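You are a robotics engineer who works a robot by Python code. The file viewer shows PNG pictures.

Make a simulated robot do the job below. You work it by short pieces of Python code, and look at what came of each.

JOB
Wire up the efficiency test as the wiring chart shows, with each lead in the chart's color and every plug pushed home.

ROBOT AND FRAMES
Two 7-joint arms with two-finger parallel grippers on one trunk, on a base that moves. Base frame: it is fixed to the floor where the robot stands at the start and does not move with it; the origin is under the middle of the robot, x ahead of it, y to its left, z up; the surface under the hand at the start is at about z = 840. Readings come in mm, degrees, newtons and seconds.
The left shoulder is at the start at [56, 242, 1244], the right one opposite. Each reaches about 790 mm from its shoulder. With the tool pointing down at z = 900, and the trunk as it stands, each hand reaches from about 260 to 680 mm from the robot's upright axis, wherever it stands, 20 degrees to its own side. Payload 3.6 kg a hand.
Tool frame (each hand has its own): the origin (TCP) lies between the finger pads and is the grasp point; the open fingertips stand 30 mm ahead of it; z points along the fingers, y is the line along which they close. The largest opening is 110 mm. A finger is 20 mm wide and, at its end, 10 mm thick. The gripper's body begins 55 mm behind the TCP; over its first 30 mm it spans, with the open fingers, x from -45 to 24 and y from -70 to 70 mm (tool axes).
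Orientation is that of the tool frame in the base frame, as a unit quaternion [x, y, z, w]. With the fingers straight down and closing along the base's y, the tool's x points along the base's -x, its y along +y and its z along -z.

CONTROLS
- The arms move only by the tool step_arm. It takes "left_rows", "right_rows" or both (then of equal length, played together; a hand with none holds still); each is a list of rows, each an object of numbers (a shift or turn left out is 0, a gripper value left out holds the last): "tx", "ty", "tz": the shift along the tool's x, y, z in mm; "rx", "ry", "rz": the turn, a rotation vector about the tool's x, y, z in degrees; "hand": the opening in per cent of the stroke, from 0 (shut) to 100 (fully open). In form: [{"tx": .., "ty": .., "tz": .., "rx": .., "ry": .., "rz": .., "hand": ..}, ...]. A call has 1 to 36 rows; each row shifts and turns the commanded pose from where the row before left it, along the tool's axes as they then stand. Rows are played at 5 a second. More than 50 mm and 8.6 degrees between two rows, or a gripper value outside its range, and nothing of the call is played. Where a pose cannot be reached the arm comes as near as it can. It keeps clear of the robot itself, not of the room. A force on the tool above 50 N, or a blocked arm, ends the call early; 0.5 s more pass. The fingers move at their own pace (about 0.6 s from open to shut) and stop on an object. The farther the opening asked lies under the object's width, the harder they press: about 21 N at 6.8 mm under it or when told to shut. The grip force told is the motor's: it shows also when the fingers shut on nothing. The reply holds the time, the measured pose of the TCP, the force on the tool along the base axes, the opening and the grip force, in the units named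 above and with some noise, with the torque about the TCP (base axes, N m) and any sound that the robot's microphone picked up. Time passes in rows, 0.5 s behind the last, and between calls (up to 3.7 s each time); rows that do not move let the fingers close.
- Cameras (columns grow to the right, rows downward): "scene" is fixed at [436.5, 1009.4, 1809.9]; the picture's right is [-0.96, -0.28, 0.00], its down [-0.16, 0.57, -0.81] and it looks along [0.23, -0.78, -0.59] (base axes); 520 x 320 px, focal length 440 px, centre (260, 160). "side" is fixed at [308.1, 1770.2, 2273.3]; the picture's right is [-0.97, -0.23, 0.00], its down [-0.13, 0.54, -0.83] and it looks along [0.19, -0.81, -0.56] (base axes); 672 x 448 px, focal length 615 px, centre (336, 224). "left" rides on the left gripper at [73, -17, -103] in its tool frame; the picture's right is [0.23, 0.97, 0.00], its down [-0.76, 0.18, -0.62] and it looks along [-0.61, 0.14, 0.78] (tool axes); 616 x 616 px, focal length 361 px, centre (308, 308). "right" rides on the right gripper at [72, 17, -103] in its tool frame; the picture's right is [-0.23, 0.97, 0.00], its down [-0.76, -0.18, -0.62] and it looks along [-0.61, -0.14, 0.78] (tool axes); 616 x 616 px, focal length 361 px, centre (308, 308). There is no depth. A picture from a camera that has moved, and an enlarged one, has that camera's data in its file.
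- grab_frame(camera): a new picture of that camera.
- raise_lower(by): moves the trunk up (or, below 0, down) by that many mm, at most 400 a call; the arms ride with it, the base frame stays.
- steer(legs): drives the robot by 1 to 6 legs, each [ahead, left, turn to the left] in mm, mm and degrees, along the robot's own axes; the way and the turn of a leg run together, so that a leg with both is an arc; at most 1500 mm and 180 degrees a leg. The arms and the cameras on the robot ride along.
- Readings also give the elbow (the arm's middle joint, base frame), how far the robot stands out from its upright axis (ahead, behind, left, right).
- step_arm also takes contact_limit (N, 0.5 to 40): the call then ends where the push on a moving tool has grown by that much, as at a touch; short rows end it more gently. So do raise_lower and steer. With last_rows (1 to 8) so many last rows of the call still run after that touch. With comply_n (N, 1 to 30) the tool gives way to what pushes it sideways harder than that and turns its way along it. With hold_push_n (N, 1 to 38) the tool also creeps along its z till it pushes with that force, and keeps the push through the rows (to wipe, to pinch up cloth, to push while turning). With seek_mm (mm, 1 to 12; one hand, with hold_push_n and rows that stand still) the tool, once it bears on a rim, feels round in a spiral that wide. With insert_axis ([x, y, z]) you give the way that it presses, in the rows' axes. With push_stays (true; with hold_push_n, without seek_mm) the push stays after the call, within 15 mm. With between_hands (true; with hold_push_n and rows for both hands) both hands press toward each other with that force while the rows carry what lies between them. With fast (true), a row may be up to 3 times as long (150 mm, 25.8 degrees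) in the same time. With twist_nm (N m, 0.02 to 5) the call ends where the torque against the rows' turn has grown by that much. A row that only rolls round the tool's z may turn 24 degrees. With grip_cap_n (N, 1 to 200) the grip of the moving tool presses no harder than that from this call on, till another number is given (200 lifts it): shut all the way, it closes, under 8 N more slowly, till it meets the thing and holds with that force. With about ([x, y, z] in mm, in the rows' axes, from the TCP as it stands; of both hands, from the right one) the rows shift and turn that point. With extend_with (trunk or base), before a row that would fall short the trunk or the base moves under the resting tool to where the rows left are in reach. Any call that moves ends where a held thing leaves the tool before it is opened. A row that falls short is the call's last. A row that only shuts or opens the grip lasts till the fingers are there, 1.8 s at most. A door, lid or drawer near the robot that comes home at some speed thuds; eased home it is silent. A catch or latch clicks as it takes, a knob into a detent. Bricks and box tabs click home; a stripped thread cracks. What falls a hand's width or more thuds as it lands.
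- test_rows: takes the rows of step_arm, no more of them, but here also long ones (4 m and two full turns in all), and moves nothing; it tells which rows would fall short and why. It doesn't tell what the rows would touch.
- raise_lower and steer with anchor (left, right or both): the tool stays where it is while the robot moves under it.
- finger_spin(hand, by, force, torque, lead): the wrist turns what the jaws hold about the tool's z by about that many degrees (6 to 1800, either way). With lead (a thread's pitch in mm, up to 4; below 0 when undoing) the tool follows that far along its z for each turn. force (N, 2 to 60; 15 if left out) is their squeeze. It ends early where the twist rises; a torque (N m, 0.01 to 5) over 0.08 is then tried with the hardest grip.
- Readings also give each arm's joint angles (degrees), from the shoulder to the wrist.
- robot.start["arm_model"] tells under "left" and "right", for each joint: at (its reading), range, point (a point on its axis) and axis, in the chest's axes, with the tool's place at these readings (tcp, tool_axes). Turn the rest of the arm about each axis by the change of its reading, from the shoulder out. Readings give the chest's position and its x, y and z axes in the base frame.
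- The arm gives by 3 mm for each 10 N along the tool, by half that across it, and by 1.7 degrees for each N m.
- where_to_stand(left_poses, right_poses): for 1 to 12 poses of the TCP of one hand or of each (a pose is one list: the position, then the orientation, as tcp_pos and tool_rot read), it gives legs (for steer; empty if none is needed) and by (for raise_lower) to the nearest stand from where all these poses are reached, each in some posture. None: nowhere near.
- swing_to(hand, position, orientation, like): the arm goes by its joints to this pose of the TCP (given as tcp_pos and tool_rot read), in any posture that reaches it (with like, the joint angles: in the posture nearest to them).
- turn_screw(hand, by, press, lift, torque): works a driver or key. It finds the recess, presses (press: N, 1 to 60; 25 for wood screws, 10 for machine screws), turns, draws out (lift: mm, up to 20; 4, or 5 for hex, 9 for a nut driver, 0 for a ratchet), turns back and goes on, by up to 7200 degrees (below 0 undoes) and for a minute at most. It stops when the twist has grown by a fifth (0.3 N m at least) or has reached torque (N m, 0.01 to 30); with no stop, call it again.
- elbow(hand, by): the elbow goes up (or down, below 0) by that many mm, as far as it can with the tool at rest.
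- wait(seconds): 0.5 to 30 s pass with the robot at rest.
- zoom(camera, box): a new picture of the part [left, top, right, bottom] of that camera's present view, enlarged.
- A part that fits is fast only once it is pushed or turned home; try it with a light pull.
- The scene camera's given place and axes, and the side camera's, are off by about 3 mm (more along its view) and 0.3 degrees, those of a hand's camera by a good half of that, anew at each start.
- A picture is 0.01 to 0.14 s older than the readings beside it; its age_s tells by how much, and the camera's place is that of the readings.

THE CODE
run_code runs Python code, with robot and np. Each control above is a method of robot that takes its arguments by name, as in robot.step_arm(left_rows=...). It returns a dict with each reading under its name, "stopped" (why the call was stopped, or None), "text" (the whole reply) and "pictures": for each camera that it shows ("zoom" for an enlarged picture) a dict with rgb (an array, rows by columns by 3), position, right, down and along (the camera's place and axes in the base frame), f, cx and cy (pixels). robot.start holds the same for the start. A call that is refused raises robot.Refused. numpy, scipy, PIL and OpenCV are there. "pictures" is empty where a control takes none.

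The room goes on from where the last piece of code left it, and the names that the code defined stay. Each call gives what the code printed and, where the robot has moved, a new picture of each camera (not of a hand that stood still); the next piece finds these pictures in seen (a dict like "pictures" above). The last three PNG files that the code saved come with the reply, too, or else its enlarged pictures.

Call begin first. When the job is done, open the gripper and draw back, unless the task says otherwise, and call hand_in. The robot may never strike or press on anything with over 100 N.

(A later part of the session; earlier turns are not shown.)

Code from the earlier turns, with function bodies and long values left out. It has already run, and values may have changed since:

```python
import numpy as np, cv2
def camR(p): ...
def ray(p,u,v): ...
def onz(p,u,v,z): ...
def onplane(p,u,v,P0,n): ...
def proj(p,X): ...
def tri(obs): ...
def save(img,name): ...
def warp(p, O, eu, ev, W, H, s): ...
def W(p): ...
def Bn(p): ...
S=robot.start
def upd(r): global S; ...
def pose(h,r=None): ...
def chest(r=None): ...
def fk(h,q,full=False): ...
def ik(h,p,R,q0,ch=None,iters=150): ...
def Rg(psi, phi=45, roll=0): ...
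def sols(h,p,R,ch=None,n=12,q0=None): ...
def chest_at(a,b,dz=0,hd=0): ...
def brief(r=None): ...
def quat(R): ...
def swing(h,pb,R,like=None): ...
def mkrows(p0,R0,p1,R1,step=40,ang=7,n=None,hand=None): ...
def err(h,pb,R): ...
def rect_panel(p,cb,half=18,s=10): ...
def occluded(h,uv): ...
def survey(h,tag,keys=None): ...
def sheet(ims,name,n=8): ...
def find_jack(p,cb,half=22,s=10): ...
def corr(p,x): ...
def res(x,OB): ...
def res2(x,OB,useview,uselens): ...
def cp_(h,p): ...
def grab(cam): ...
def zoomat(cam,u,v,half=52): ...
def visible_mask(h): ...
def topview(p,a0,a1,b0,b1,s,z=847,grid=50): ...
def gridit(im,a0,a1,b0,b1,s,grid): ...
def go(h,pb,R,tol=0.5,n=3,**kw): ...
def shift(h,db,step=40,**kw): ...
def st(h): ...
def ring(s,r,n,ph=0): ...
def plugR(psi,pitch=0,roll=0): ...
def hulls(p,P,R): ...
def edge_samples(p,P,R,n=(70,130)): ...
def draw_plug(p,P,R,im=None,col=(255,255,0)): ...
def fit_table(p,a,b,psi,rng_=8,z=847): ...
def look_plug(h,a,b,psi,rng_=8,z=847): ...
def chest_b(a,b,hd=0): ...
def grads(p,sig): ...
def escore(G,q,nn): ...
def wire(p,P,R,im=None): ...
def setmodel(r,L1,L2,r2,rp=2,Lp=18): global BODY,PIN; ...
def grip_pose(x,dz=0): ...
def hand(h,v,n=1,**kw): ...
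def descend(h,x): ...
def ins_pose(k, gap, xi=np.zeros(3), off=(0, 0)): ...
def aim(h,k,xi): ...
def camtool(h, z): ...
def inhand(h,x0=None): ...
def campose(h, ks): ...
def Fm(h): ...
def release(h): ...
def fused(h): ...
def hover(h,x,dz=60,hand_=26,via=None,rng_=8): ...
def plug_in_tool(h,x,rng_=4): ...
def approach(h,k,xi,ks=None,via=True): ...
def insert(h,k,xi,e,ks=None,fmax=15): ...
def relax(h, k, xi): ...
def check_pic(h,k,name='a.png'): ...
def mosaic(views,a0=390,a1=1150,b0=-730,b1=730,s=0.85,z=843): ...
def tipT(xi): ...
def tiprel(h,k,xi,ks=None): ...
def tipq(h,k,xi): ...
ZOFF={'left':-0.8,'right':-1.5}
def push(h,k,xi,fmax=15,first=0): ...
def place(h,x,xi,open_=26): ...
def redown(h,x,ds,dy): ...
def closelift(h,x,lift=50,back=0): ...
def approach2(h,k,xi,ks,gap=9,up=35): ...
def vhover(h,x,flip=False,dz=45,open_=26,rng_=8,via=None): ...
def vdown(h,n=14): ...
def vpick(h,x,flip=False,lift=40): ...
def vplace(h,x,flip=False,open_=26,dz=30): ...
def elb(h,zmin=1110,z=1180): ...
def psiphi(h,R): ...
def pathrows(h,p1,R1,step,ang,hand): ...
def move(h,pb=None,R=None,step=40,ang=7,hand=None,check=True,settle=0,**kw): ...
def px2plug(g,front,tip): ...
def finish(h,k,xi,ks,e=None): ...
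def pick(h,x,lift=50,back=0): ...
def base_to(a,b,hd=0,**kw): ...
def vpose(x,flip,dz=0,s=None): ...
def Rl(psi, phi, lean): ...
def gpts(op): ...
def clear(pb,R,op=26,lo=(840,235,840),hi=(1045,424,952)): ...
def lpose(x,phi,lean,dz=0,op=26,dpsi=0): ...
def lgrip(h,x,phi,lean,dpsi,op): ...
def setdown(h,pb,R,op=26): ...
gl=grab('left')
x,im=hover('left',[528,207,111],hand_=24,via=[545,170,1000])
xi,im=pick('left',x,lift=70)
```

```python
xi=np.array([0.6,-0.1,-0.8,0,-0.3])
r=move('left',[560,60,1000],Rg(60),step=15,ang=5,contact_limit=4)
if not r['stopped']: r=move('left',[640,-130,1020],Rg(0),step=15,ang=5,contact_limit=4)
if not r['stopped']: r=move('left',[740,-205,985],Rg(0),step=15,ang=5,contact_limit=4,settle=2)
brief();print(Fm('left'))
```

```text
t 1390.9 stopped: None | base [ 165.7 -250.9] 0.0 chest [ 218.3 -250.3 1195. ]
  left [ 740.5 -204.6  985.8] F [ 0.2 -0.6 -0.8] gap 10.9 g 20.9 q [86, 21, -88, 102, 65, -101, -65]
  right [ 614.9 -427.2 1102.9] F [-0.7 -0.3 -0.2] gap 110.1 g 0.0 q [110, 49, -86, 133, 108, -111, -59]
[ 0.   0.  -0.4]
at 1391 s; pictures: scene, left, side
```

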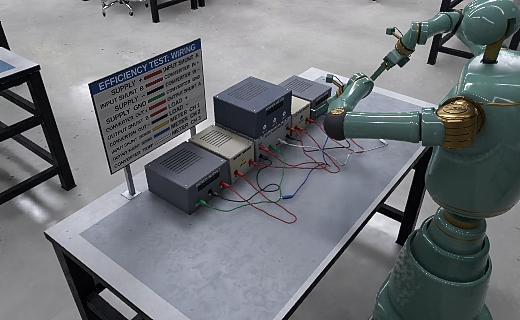

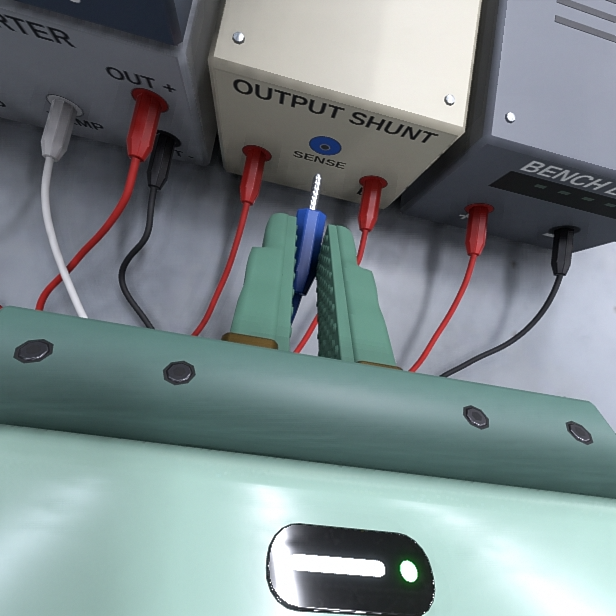

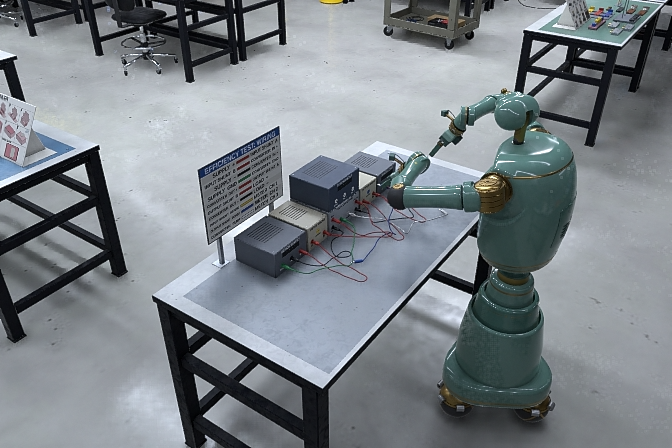

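```python
ks=['OS','OS']
e,im2=approach2('left','OS',xi,ks,gap=14,up=25);save(im2,'a.png');brief()
```

```text
above [-26.9  -0.7  31.4]
inhand [ 0.9  0.  -0.8  0.   1.1] 0.23
tip [-12.9   0.6  -2.5] F [-0.1 -0.3 -0.1]
t 1394.6 stopped: None | base [ 165.7 -250.9] 0.0 chest [ 218.3 -250.3 1195. ]
  left [ 774.5 -211.1  926.5] F [-0.2  0.3  0.3] gap 10.9 g 21.2 q [81, 17, -91, 89, 54, -88, -71]
  right [ 615.8 -427.1 1103.1] F [-0.6  0.7  0.2] gap 110.1 g 0.0 q [110, 49, -86, 133, 108, -111, -59]
at 1395 s; pictures: scene, left, side, a.png
```

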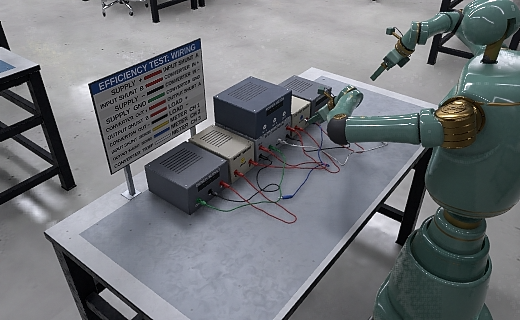

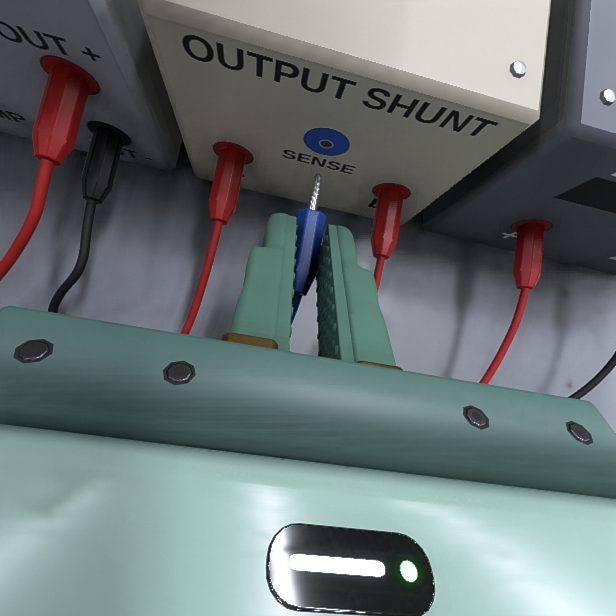

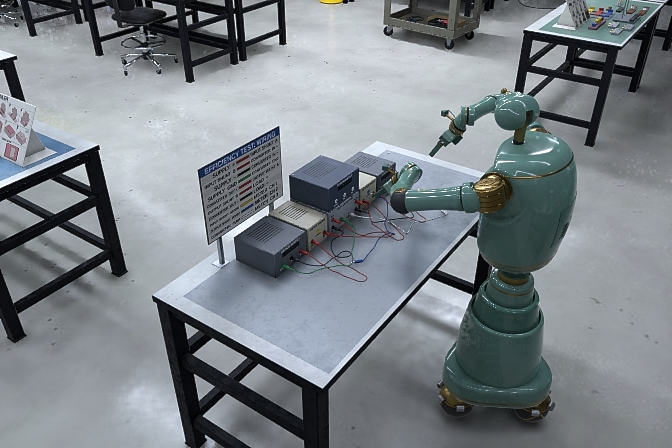

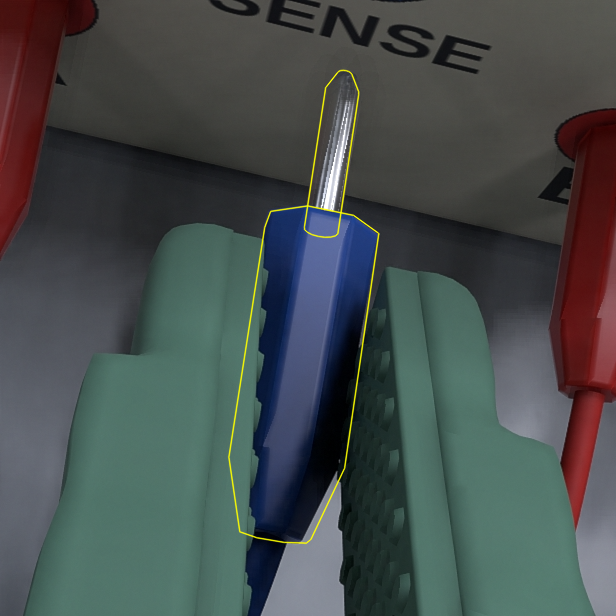

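```python
xi=np.array([0.7,-0.1,-0.8,0,-0.1])
ok=finish('left','OS',xi,ks);print(ok);brief()
```

```text
tip [-5.7 -0.8  1.6]
tip [-5.7  0.1 -0.2]
-0.1/-1,-0,0 | -0.0/-1,-0,1 | 3.4/-4,1,3 | 3.4/-3,-0,1 | 5.8/-4,-1,3 | 7.1/-4,1,3 | 9.0/-4,1,1 | 9.2/-3,0,2 | 9.6/-6,2,2 | 10.7/-8,1,2 | 13.1/-12,1,3 | 15.4/-13,2,3 | 16.4/-11,2,2 snap| 17.1/-11,2,2 | 17.1/-13,2,4 | STOPPED stopped in row 5 (left hand): the force on the tool changed by as much as was asked; the c
17.0/-19,3,3 | 
snap True depth 17.0
no OS 0.27
camera depth [17.   0.5  1.2]
pull [ 2.1 -0.9  2.4] [16.4  0.8  1. ]
rest [-0.5 -0.   1.9] [16.4  0.9  1.1]
True
t 1426.0 stopped: None | base [ 165.7 -250.9] 0.0 chest [ 218.9 -251.5 1194.4]
  left [ 755.6 -215.   998.8] F [-0.3  0.1  0.9] gap 25.8 g 0.0 q [87, 18, -87, 98, 67, -100, -68]
  right [ 616.2 -427.3 1102.2] F [ 0.4 -0.4  0.8] gap 110.1 g 0.1 q [110, 49, -86, 133, 108, -111, -59]
at 1426 s; pictures: scene, left, side, a.png
```

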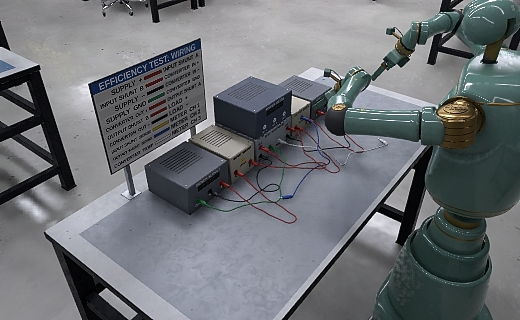

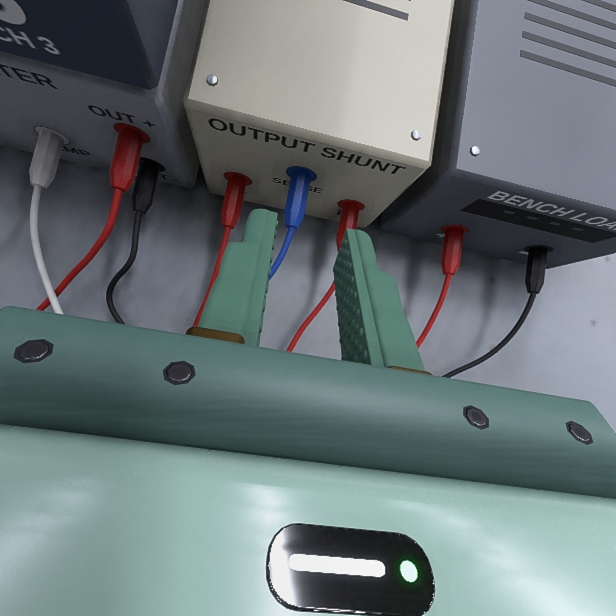

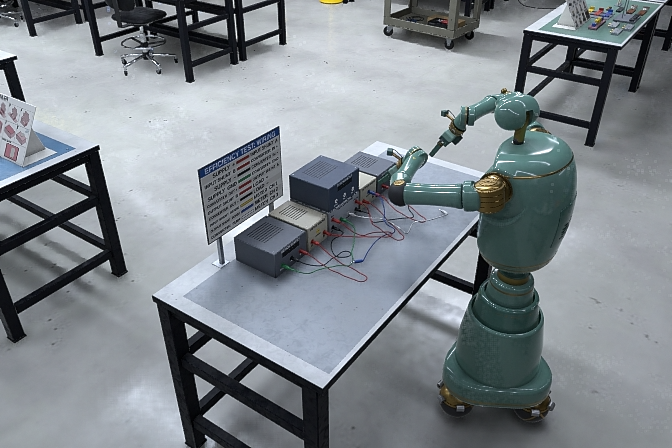

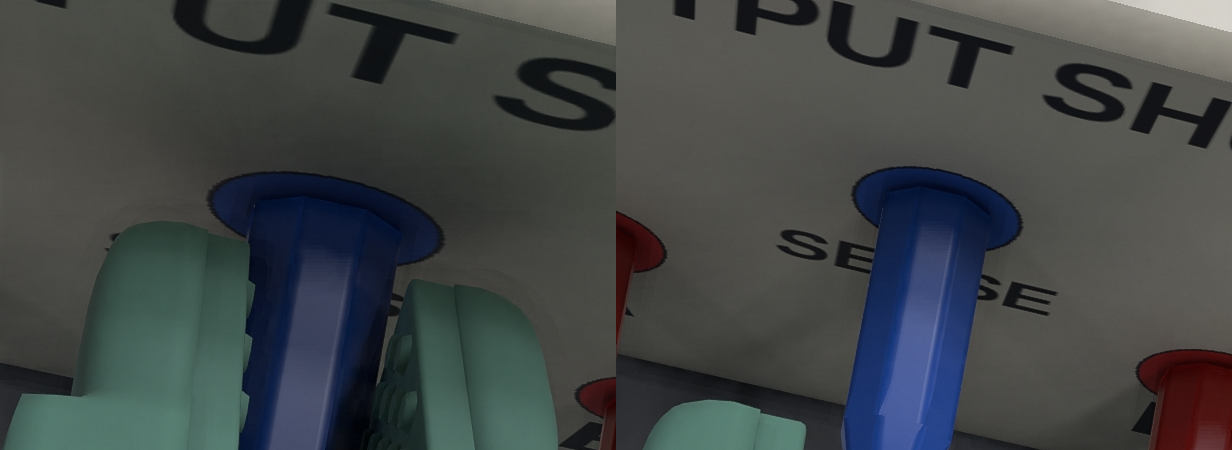

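```python
move('left',[690,-190,1050],Rg(0,50))
move('left',[570,20,1080],Rg(10,62),hand=100,settle=1)
move('right',[540,-280,1080],Rg(0,62),settle=1)
gl=grab('left');gr=grab('right');brief()
save(mosaic([('left',gl),('right',gr)],390,880,-600,400,1.2),'b.png')
```

```text
t 1430.6 stopped: None | base [ 165.8 -251. ] 0.0 chest [ 218.6 -251.6 1194.4]
  left [ 572.8   18.8 1081.6] F [ 0.  -0.1 -0.2] gap 110.1 g 0.1 q [102, 68, -80, 142, 112, -116, -60]
  right [ 539.9 -280.1 1077.5] F [0.8 0.5 0.2] gap 110.1 g 0.1 q [117, 17, -94, 130, 115, -111, -30]
at 1431 s; pictures: scene, right, left, side, b.png
```

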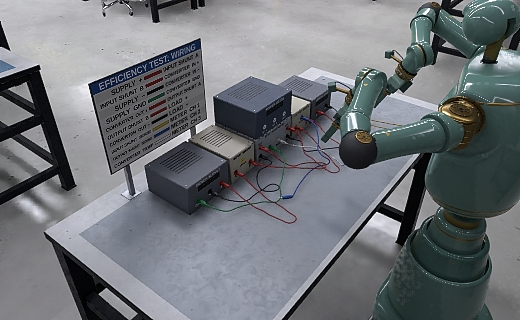

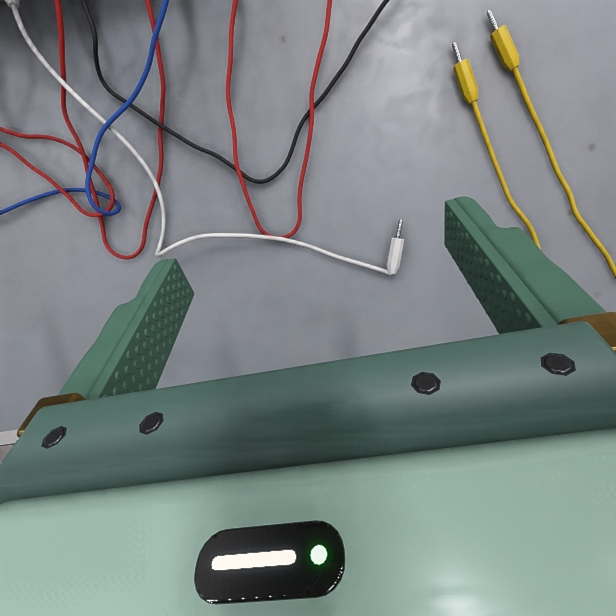

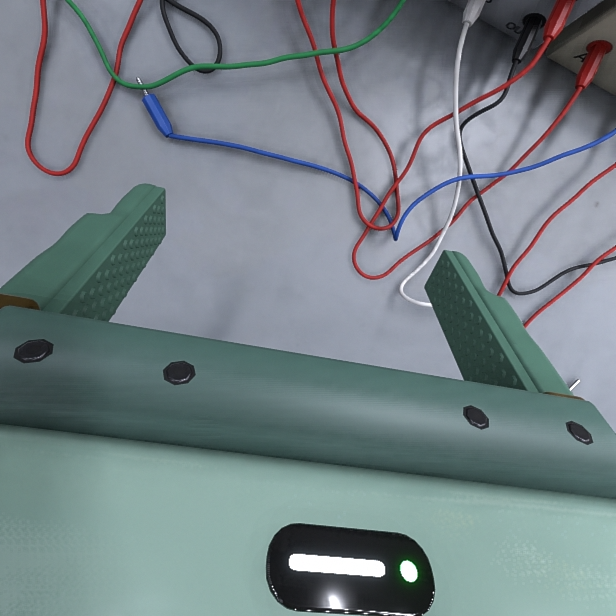

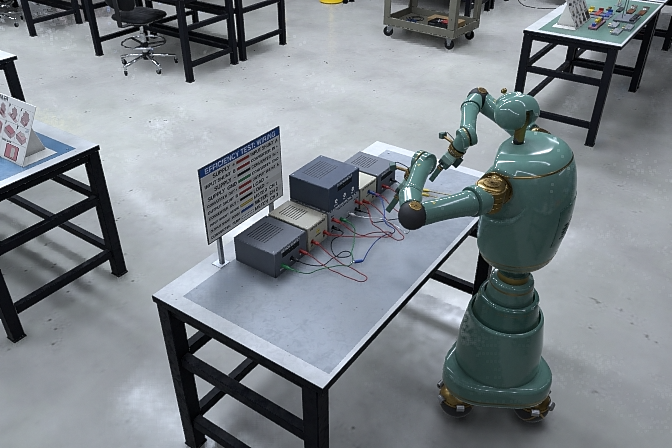

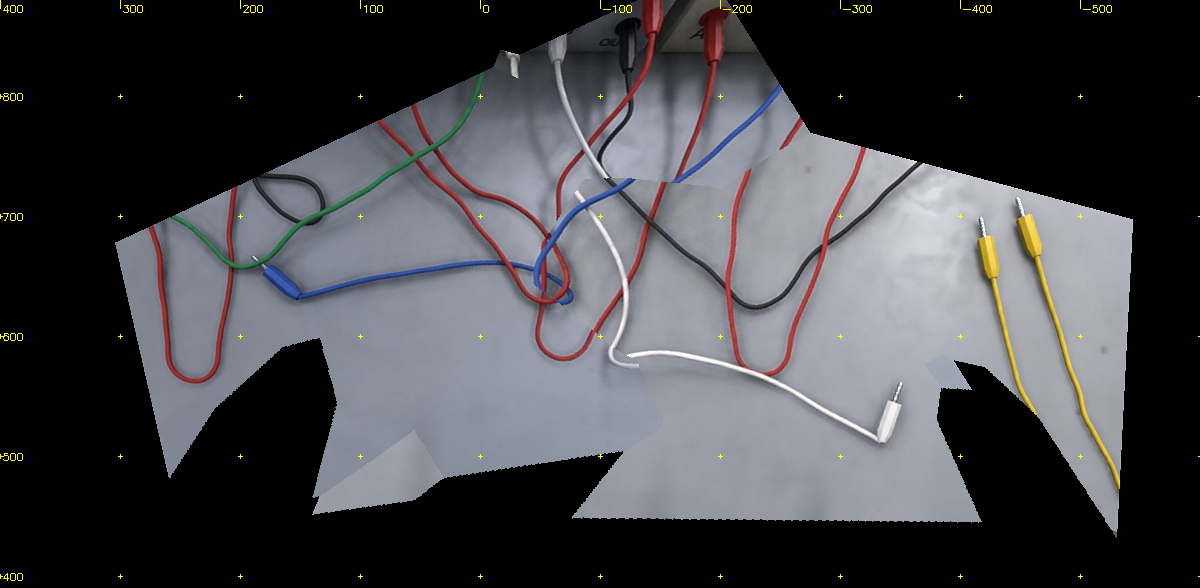

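```python
move('left',[600,60,1080],Rg(10,58))
base_to(135,-115)
x,im=hover('right',[546,-345,-18],hand_=24,via=[560,-330,1010]);save(im,'a.png');brief()
```

```text
base [ 132.4 -119.7] None
TEST: right hand would fall short: row 6 (row 6: joint 4 at its end (1 is at the shoulder); short by 23.0 mm and 3.0 degrees; the last pose is in reach with the trunk moved by 50.0 mm; with extend_with the robot looks for a place from which the rows are in reach)
Traceback (most recent call last):
  File "code121", line 3, in <module>
    x,im=hover('right',[546,-345,-18],hand_=24,via=[560,-330,1010]);save(im,'a.png');brief()
         ~~~~~^^^^^^^^^^^^^^^^^^^^^^^^^^^^^^^^^^^^^^^^^^^^^^^^^^^^^
  File "code40", line 7, in hover
    if via is not None: move(h,via,R,hand=hand_)
                        ~~~~^^^^^^^^^^^^^^^^^^^^
  File "code66", line 21, in move
    if 'short' in t['text']: print('TEST:',t['text']);raise RuntimeError('unreachable')
                                                      ^^^^^^^^^^^^^^^^^^^^^^^^^^^^^^^^^
RuntimeError: unreachable
at 1434 s; pictures: scene, right, left, side
```

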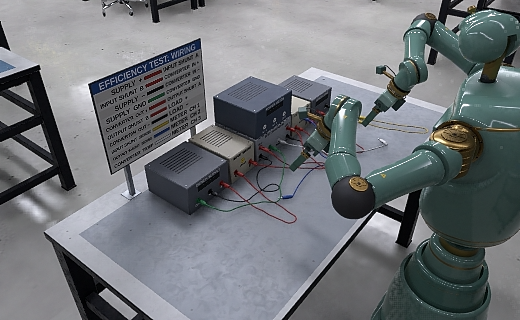

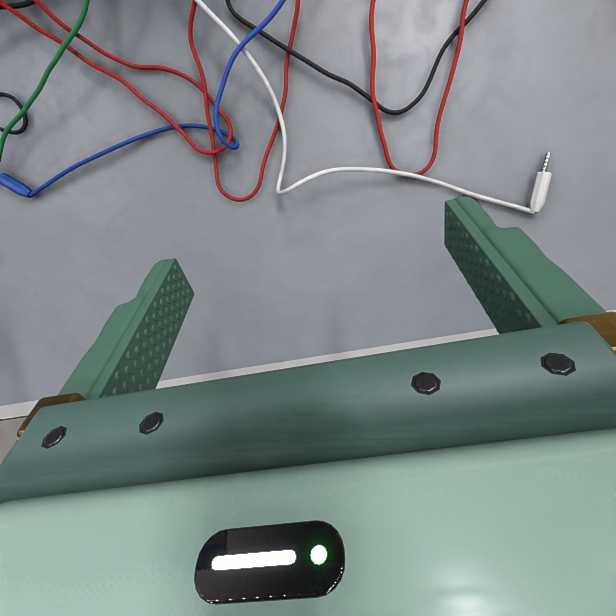

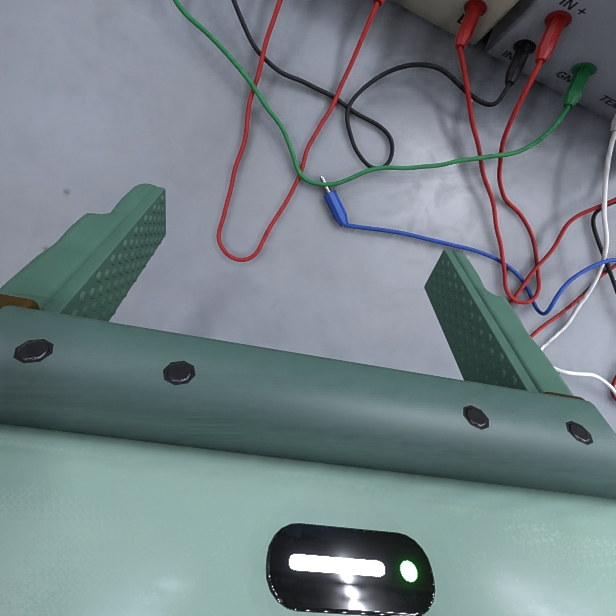

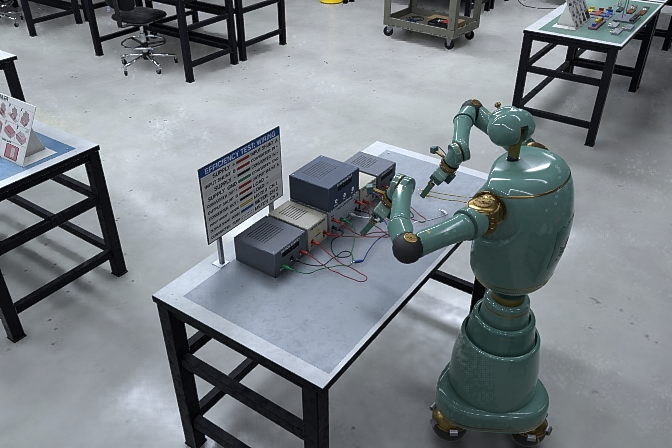

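```python
base_to(92,-115)
x,im=hover('right',[546,-345,-18],hand_=24,via=[560,-320,990]);save(im,'a.png');brief()
```

```text
base [  98.4 -117.2] None
plug [ 545.1 -345.7  -19. ] 0.47
elbow [ 395.6 -570.2 1157.1] [  93.   48. -118.  140.   62. -116.  -22.]
t 1437.5 stopped: None | base [  98.8 -117.3] 0.2 chest [ 148.7 -112.7 1192.5]
  left [ 530.   202.2 1079.2] F [-0.  -0.8  0.3] gap 110.1 g 0.0 q [96, 75, -76, 137, 102, -107, -75]
  right [ 516.6 -335.5  927.1] F [ 0.2 -1.   1.1] gap 26.5 g 0.1 q [93, 48, -118, 140, 62, -116, -22]
at 1438 s; pictures: scene, right, left, side, a.png
```

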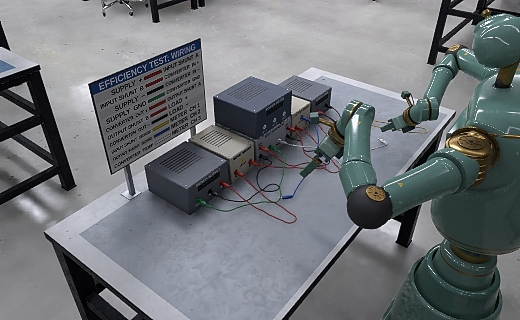

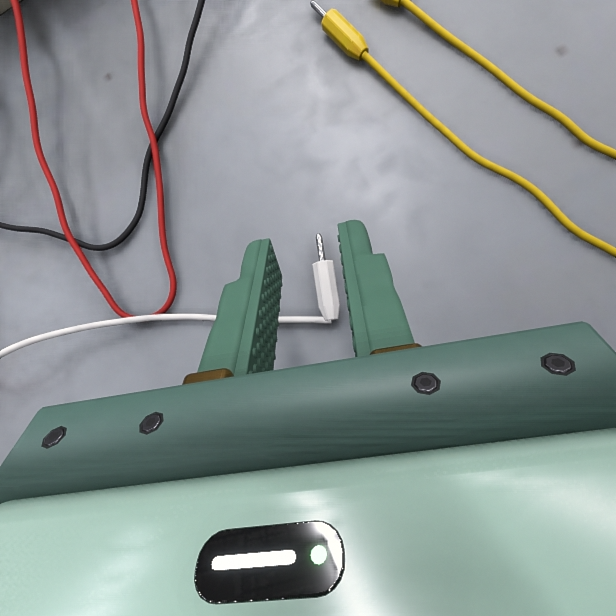

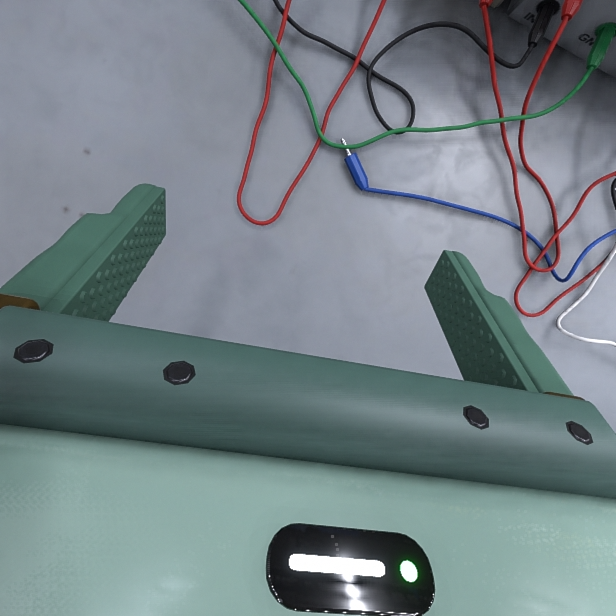

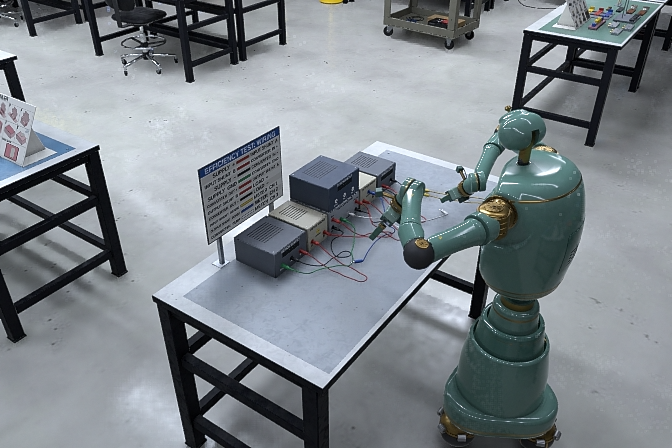

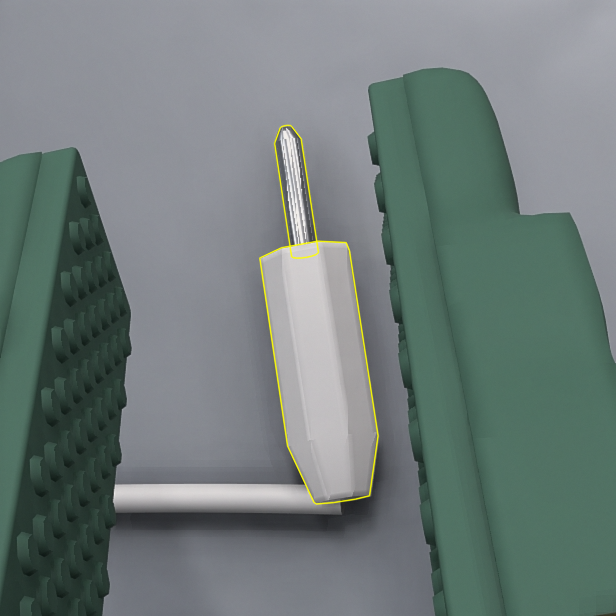

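```python
xi,im=pick('right',x,lift=55);save(im,'a.png');brief()
```

```text
plug [ 545.5 -344.3  -18.4] 0.34
plug [ 544.3 -344.2  -17.6] 0.29
down [ 0.2 -0.1  0.8] 868.0 [-1.  -1.   2.8] True
inhand [ 0.3 -0.1  0.   0.  -0.8] 0.13
gap 11.1 [-0.3 -0.1  0. ]
t 1447.2 stopped: None | base [  98.8 -117.3] 0.2 chest [ 148.  -112.5 1194.4]
  left [ 530.   202.  1079.1] F [0.6 0.4 0.3] gap 110.1 g 0.1 q [96, 75, -76, 137, 102, -106, -75]
  right [ 512.2 -334.8  924.4] F [-0.3 -0.1  0. ] gap 11.1 g 21.0 q [92, 47, -117, 140, 62, -118, -20]
at 1447 s; pictures: scene, right, side, a.png
```

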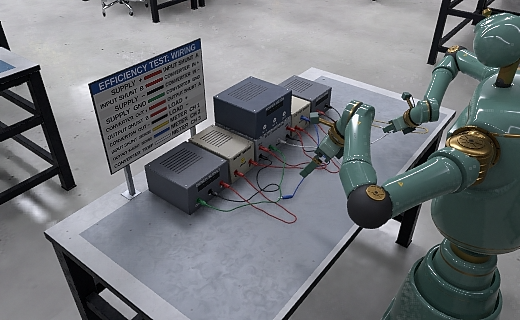

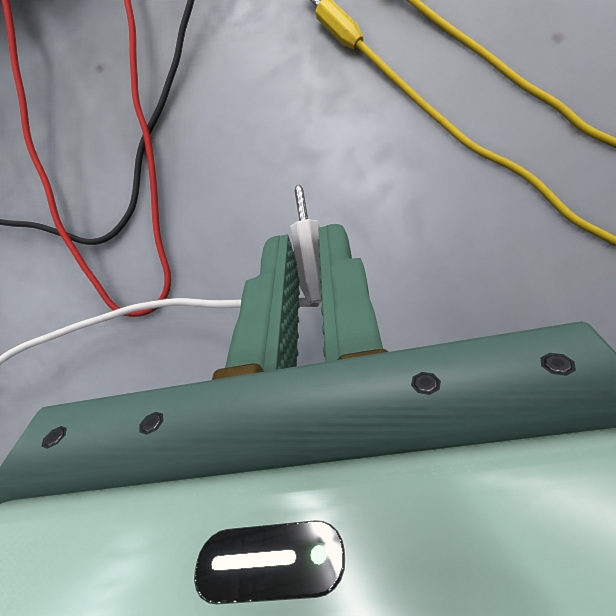

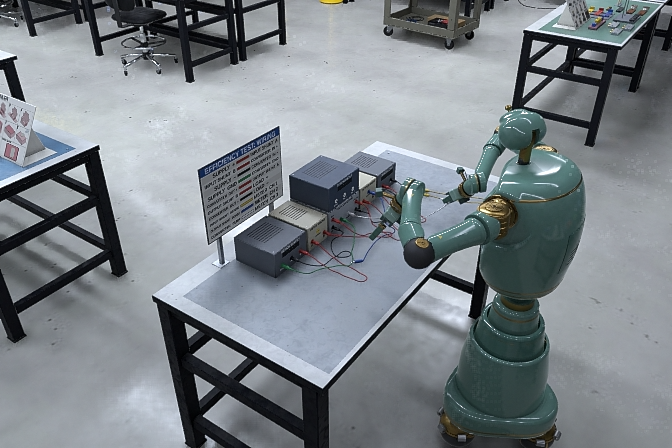

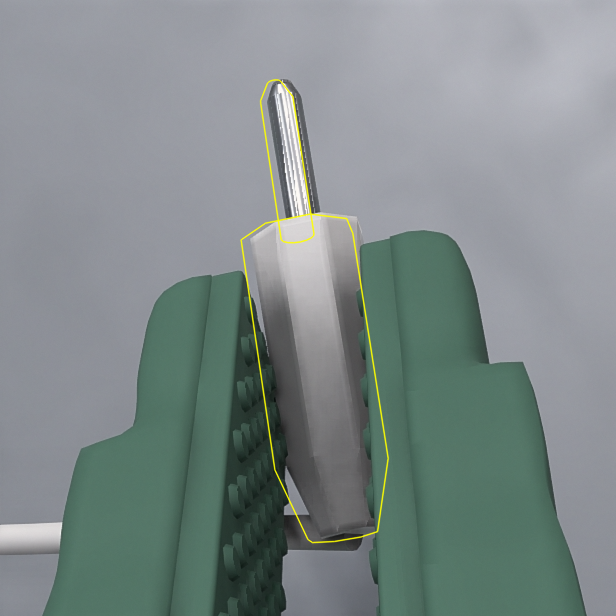

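```python
xi=np.array([0.3,-0.9,-1.5,0,-0.7])
r=move('right',[600,-240,1010],Rg(-5),step=15,ang=5,contact_limit=4)
if not r['stopped']: r=move('right',[710,-100,1045],Rg(0),step=15,ang=5,contact_limit=4,settle=2)
brief();print(Fm('right'))
ks=['CH3','CH2','CH1']
if not r['stopped']:
    e,im2=approach2('right','CH3',xi,ks,gap=14,up=15);save(im2,'a.png');brief()
```

```text
t 1461.7 stopped: None | base [  98.8 -117.3] 0.2 chest [ 149.2 -112.7 1197.3]
  left [ 530.1  202.  1079.1] F [-0.5  0.1  0.2] gap 110.1 g 0.0 q [96, 75, -76, 137, 102, -106, -75]
  right [ 710.4  -97.2 1042.8] F [ 0.1 -0.5  0.2] gap 11.0 g 21.4 q [101, 8, -97, 85, 75, -91, -68]
[-0.  -0.  -0.7]
above [-24.3  -1.6  24.5]
inhand [ 0.8 -1.  -1.5  0.   0.4] 0.22
tip [-14.2  -0.1  -2. ] F [ 0.3  0.7 -0.6]
t 1465.7 stopped: None | base [  98.8 -117.3] 0.2 chest [ 149.3 -112.6 1197.3]
  left [ 530.1  202.2 1079. ] F [-0.  -0.5 -0.5] gap 110.1 g 0.0 q [96, 75, -76, 137, 102, -106, -75]
  right [ 773.3  -86.3 1002.3] F [-0.2 -0.4 -0.4] gap 11.0 g 20.8 q [95, 0, -97, 62, 69, -78, -83]
at 1466 s; pictures: scene, right, side, a.png
```

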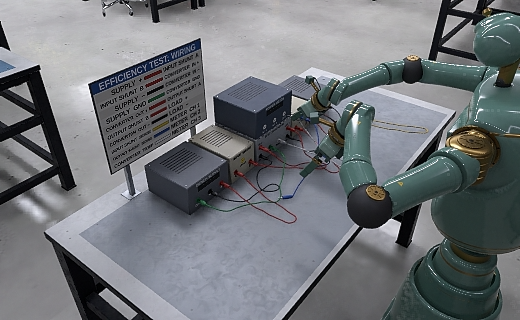

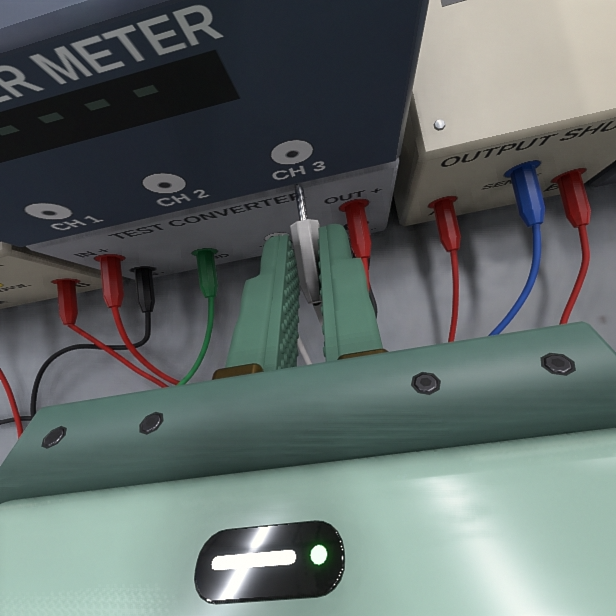

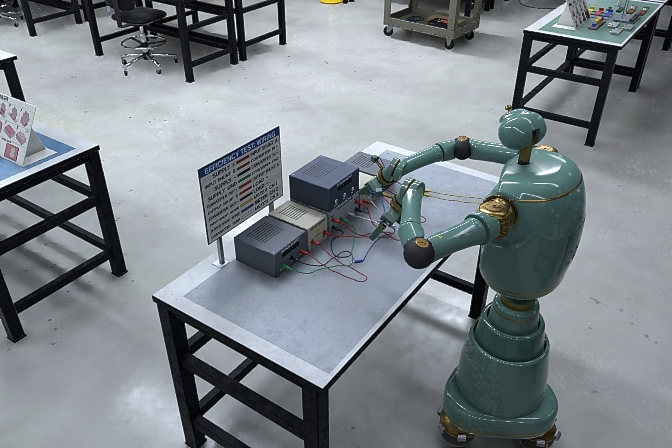

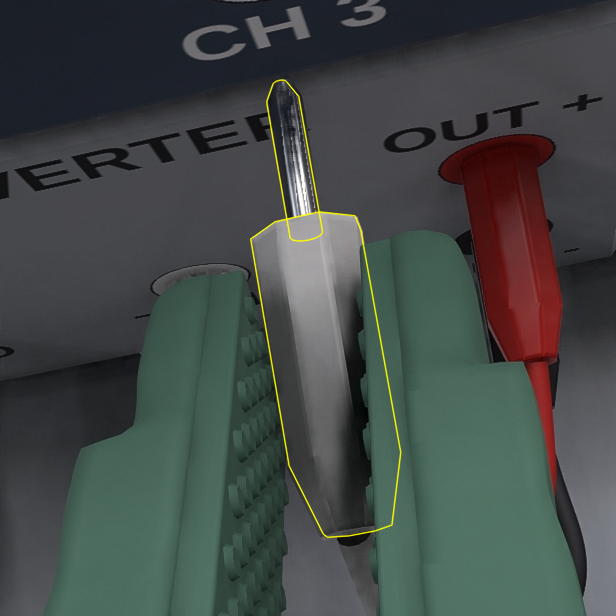

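```python
xi=np.array([0.6,-1.0,-1.5,0,0.1])
ok=finish('right','CH3',xi,ks);print(ok);brief()
```

```text
tip [-5.8  0.3 -0.4]
tip [-5.7  0.2 -0.4]
-0.1/-0,0,-0 | 2.6/0,0,-0 | 2.3/-0,-0,1 | 4.1/-2,-2,-0 | 4.3/-3,-2,-0 | 7.0/-2,-0,-1 | 8.5/-3,-0,1 | 9.8/-3,-0,0 | 10.8/-5,1,0 | 11.9/-8,-2,-0 | 13.0/-10,-3,-2 | 14.7/-8,-0,-2 | 17.1/-9,-0,-2 snap| 17.1/-12,-2,-1 | 17.6/-16,-4,-1 | 
snap True depth 17.6
camera depth [18.1  0.2  0.3]
pull [ 3.8  1.6 -0.4] [17.4 -0.2  0.2]
rest [-1.5 -0.3 -1.3] [17.3 -0.1  0.1]
True
t 1496.4 stopped: None | base [  98.8 -117.3] 0.2 chest [ 149.6 -112.7 1194.8]
  left [ 529.8  201.5 1078.7] F [ 0.4 -0.5 -0.6] gap 110.1 g 0.1 q [96, 75, -76, 137, 102, -106, -75]
  right [ 753.8  -89.2 1071.6] F [-0.6 -0.  -0.3] gap 26.0 g 0.1 q [102, 3, -94, 70, 77, -87, -80]
at 1496 s; pictures: scene, right, side, a.png
```

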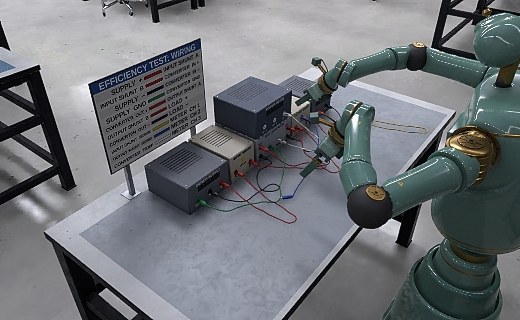

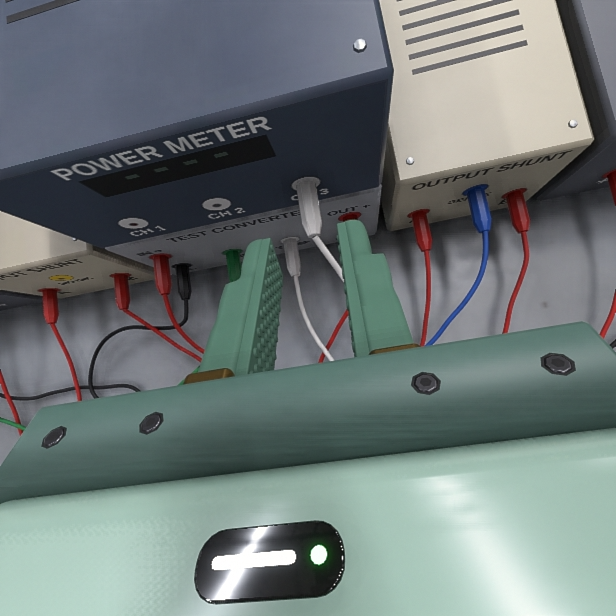

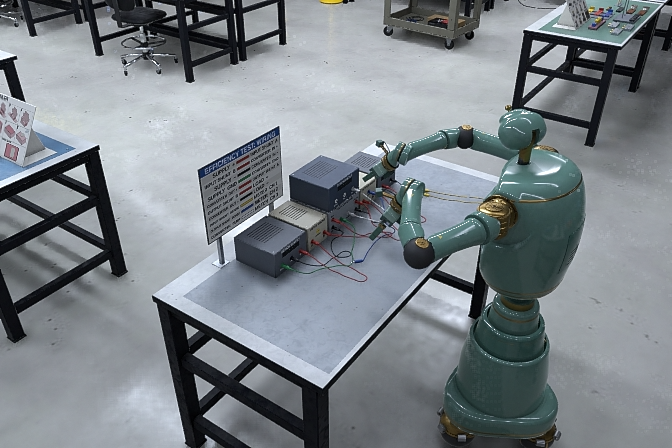

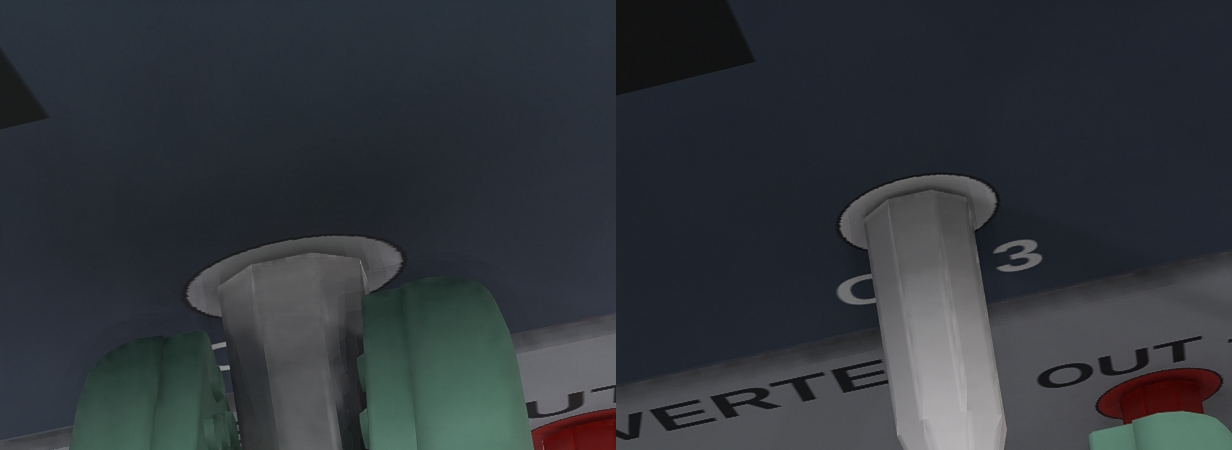

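```python
move('right',[690,-130,1110],Rg(0,48));move('right',[600,-330,1110],Rg(0,58),hand=100)
base_to(140,-130)
x,im=hover('left',[657,179,50],hand_=20,via=[600,170,1010],rng_=10);save(im,'a.png');brief()
gl=grab('left');save(topview(gl,600,720,110,240,6,844,10),'b.png')
```

```text
base [ 141.2 -126. ] None
plug [655.3 175.3  49.5] 0.81
elbow [ 444.1  310.7 1131.7] [  84.   44.  -99.  115.   83. -130.  -10.]
t 1503.2 stopped: None | base [ 141.2 -126. ] 0.1 chest [ 187.5 -125.6 1197.4]
  left [634.6 154.3 928.3] F [ 0.1  0.1 -0.3] gap 21.6 g 0.0 q [84, 44, -99, 115, 83, -130, -10]
  right [ 638.6 -341.5 1109.1] F [ 0.2  0.2 -0.4] gap 110.1 g 0.1 q [112, 53, -91, 123, 103, -100, -78]
at 1503 s; pictures: scene, right, left, side, a.png, b.png
```

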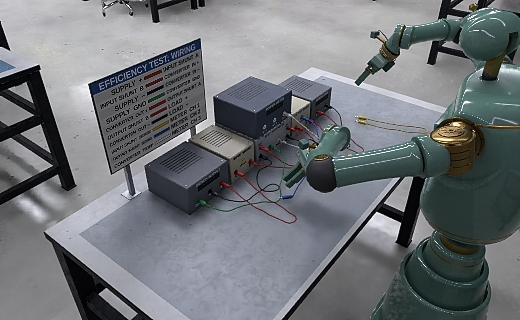

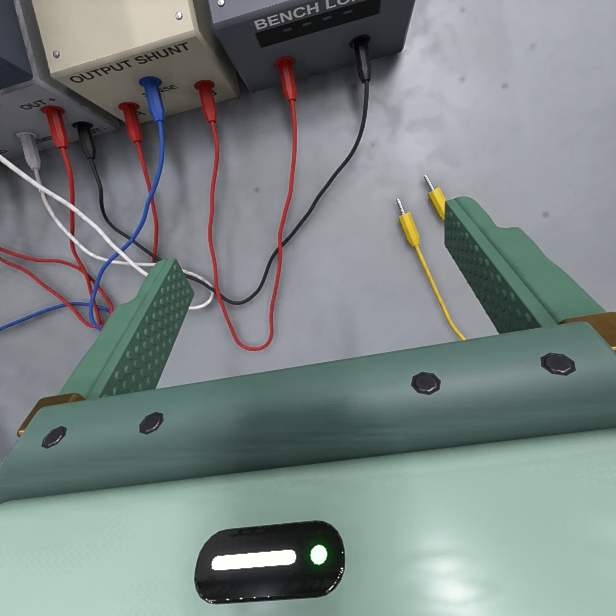

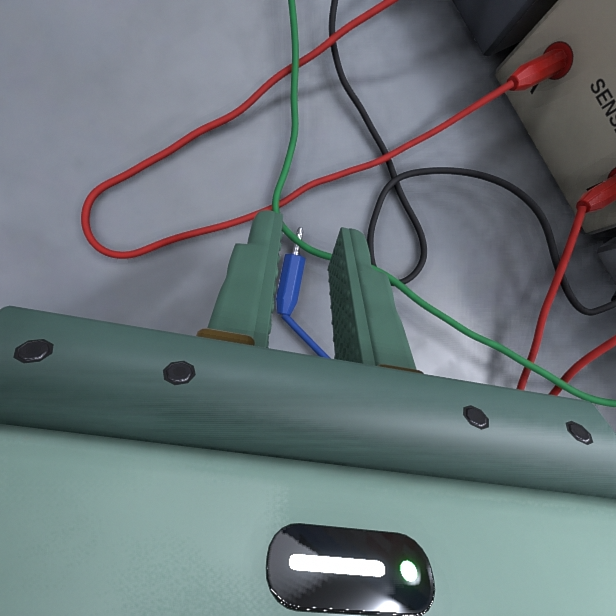

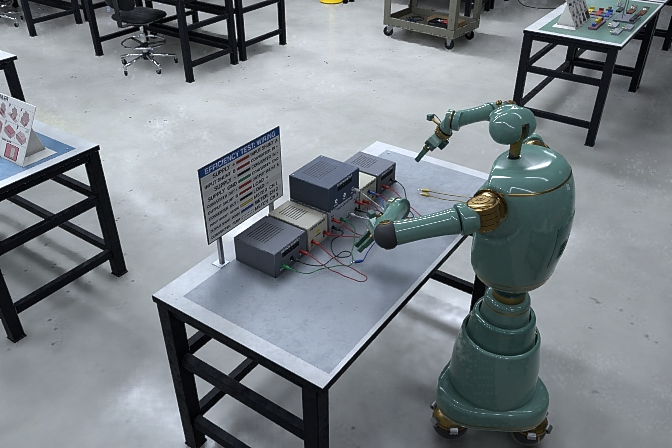

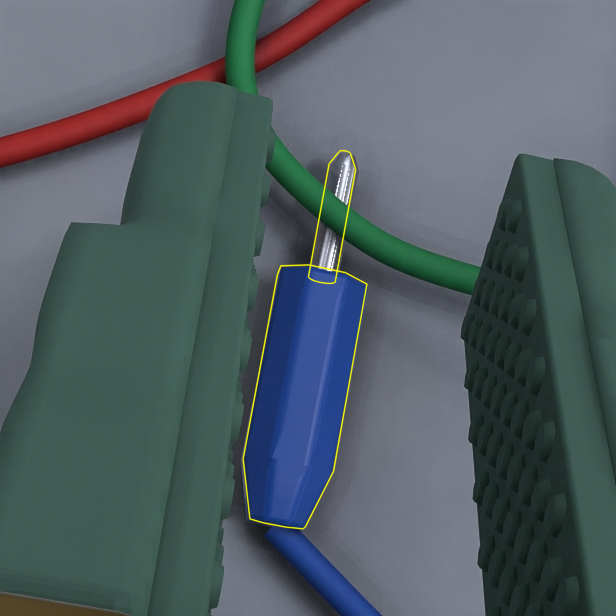

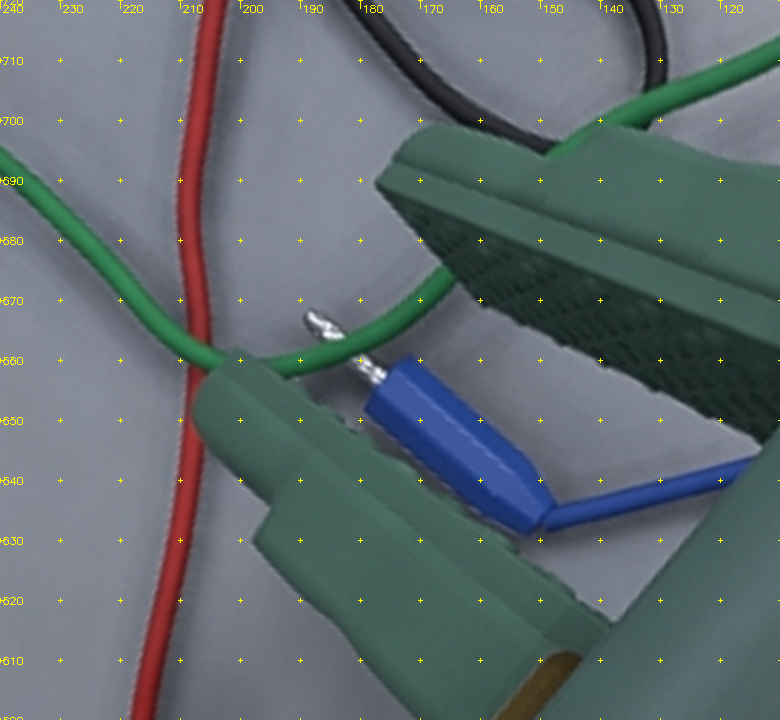

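```python
def closelift(h,x,lift=50,back=0):
    hand(h,0,3)
    if back: shift(h,[0,0,2.5],step=3);shift(h,-back*Bn(plugR(x[2])[:,0]),step=6)
    shift(h,[0,0,12],step=4);shift(h,[0,0,lift-12],step=12,settle=1)
    xi,im,_=inhand(h);print('gap',S[h+'_finger_gap'],Bn(S[h+'_contact_force']));xi[2]=ZOFF[h]
    return xi,im
xi,im=pick('left',x,lift=55,back=24);save(im,'a.png');brief()
```

```text
plug [655.7 175.3  49. ] 0.76
plug [655.4 175.4  49.5] 0.74
down [ 1.4  0.3 -0.3] 869.1 [0.1 1.5 2.5] True
inhand [1.8 0.2 0.  0.  0.1] 0.3
gap 11.0 [0.  0.  0.2]
t 1514.1 stopped: None | base [ 141.2 -126. ] 0.1 chest [ 187.8 -125.7 1197.4]
  left [615.7 132.4 926.5] F [0.  0.  0.2] gap 11.0 g 21.1 q [83, 42, -99, 119, 87, -137, -2]
  right [ 638.8 -341.6 1108.8] F [-0.3 -0.2  0.1] gap 110.1 g 0.1 q [112, 53, -91, 123, 103, -100, -78]
at 1514 s; pictures: scene, left, side, a.png
```

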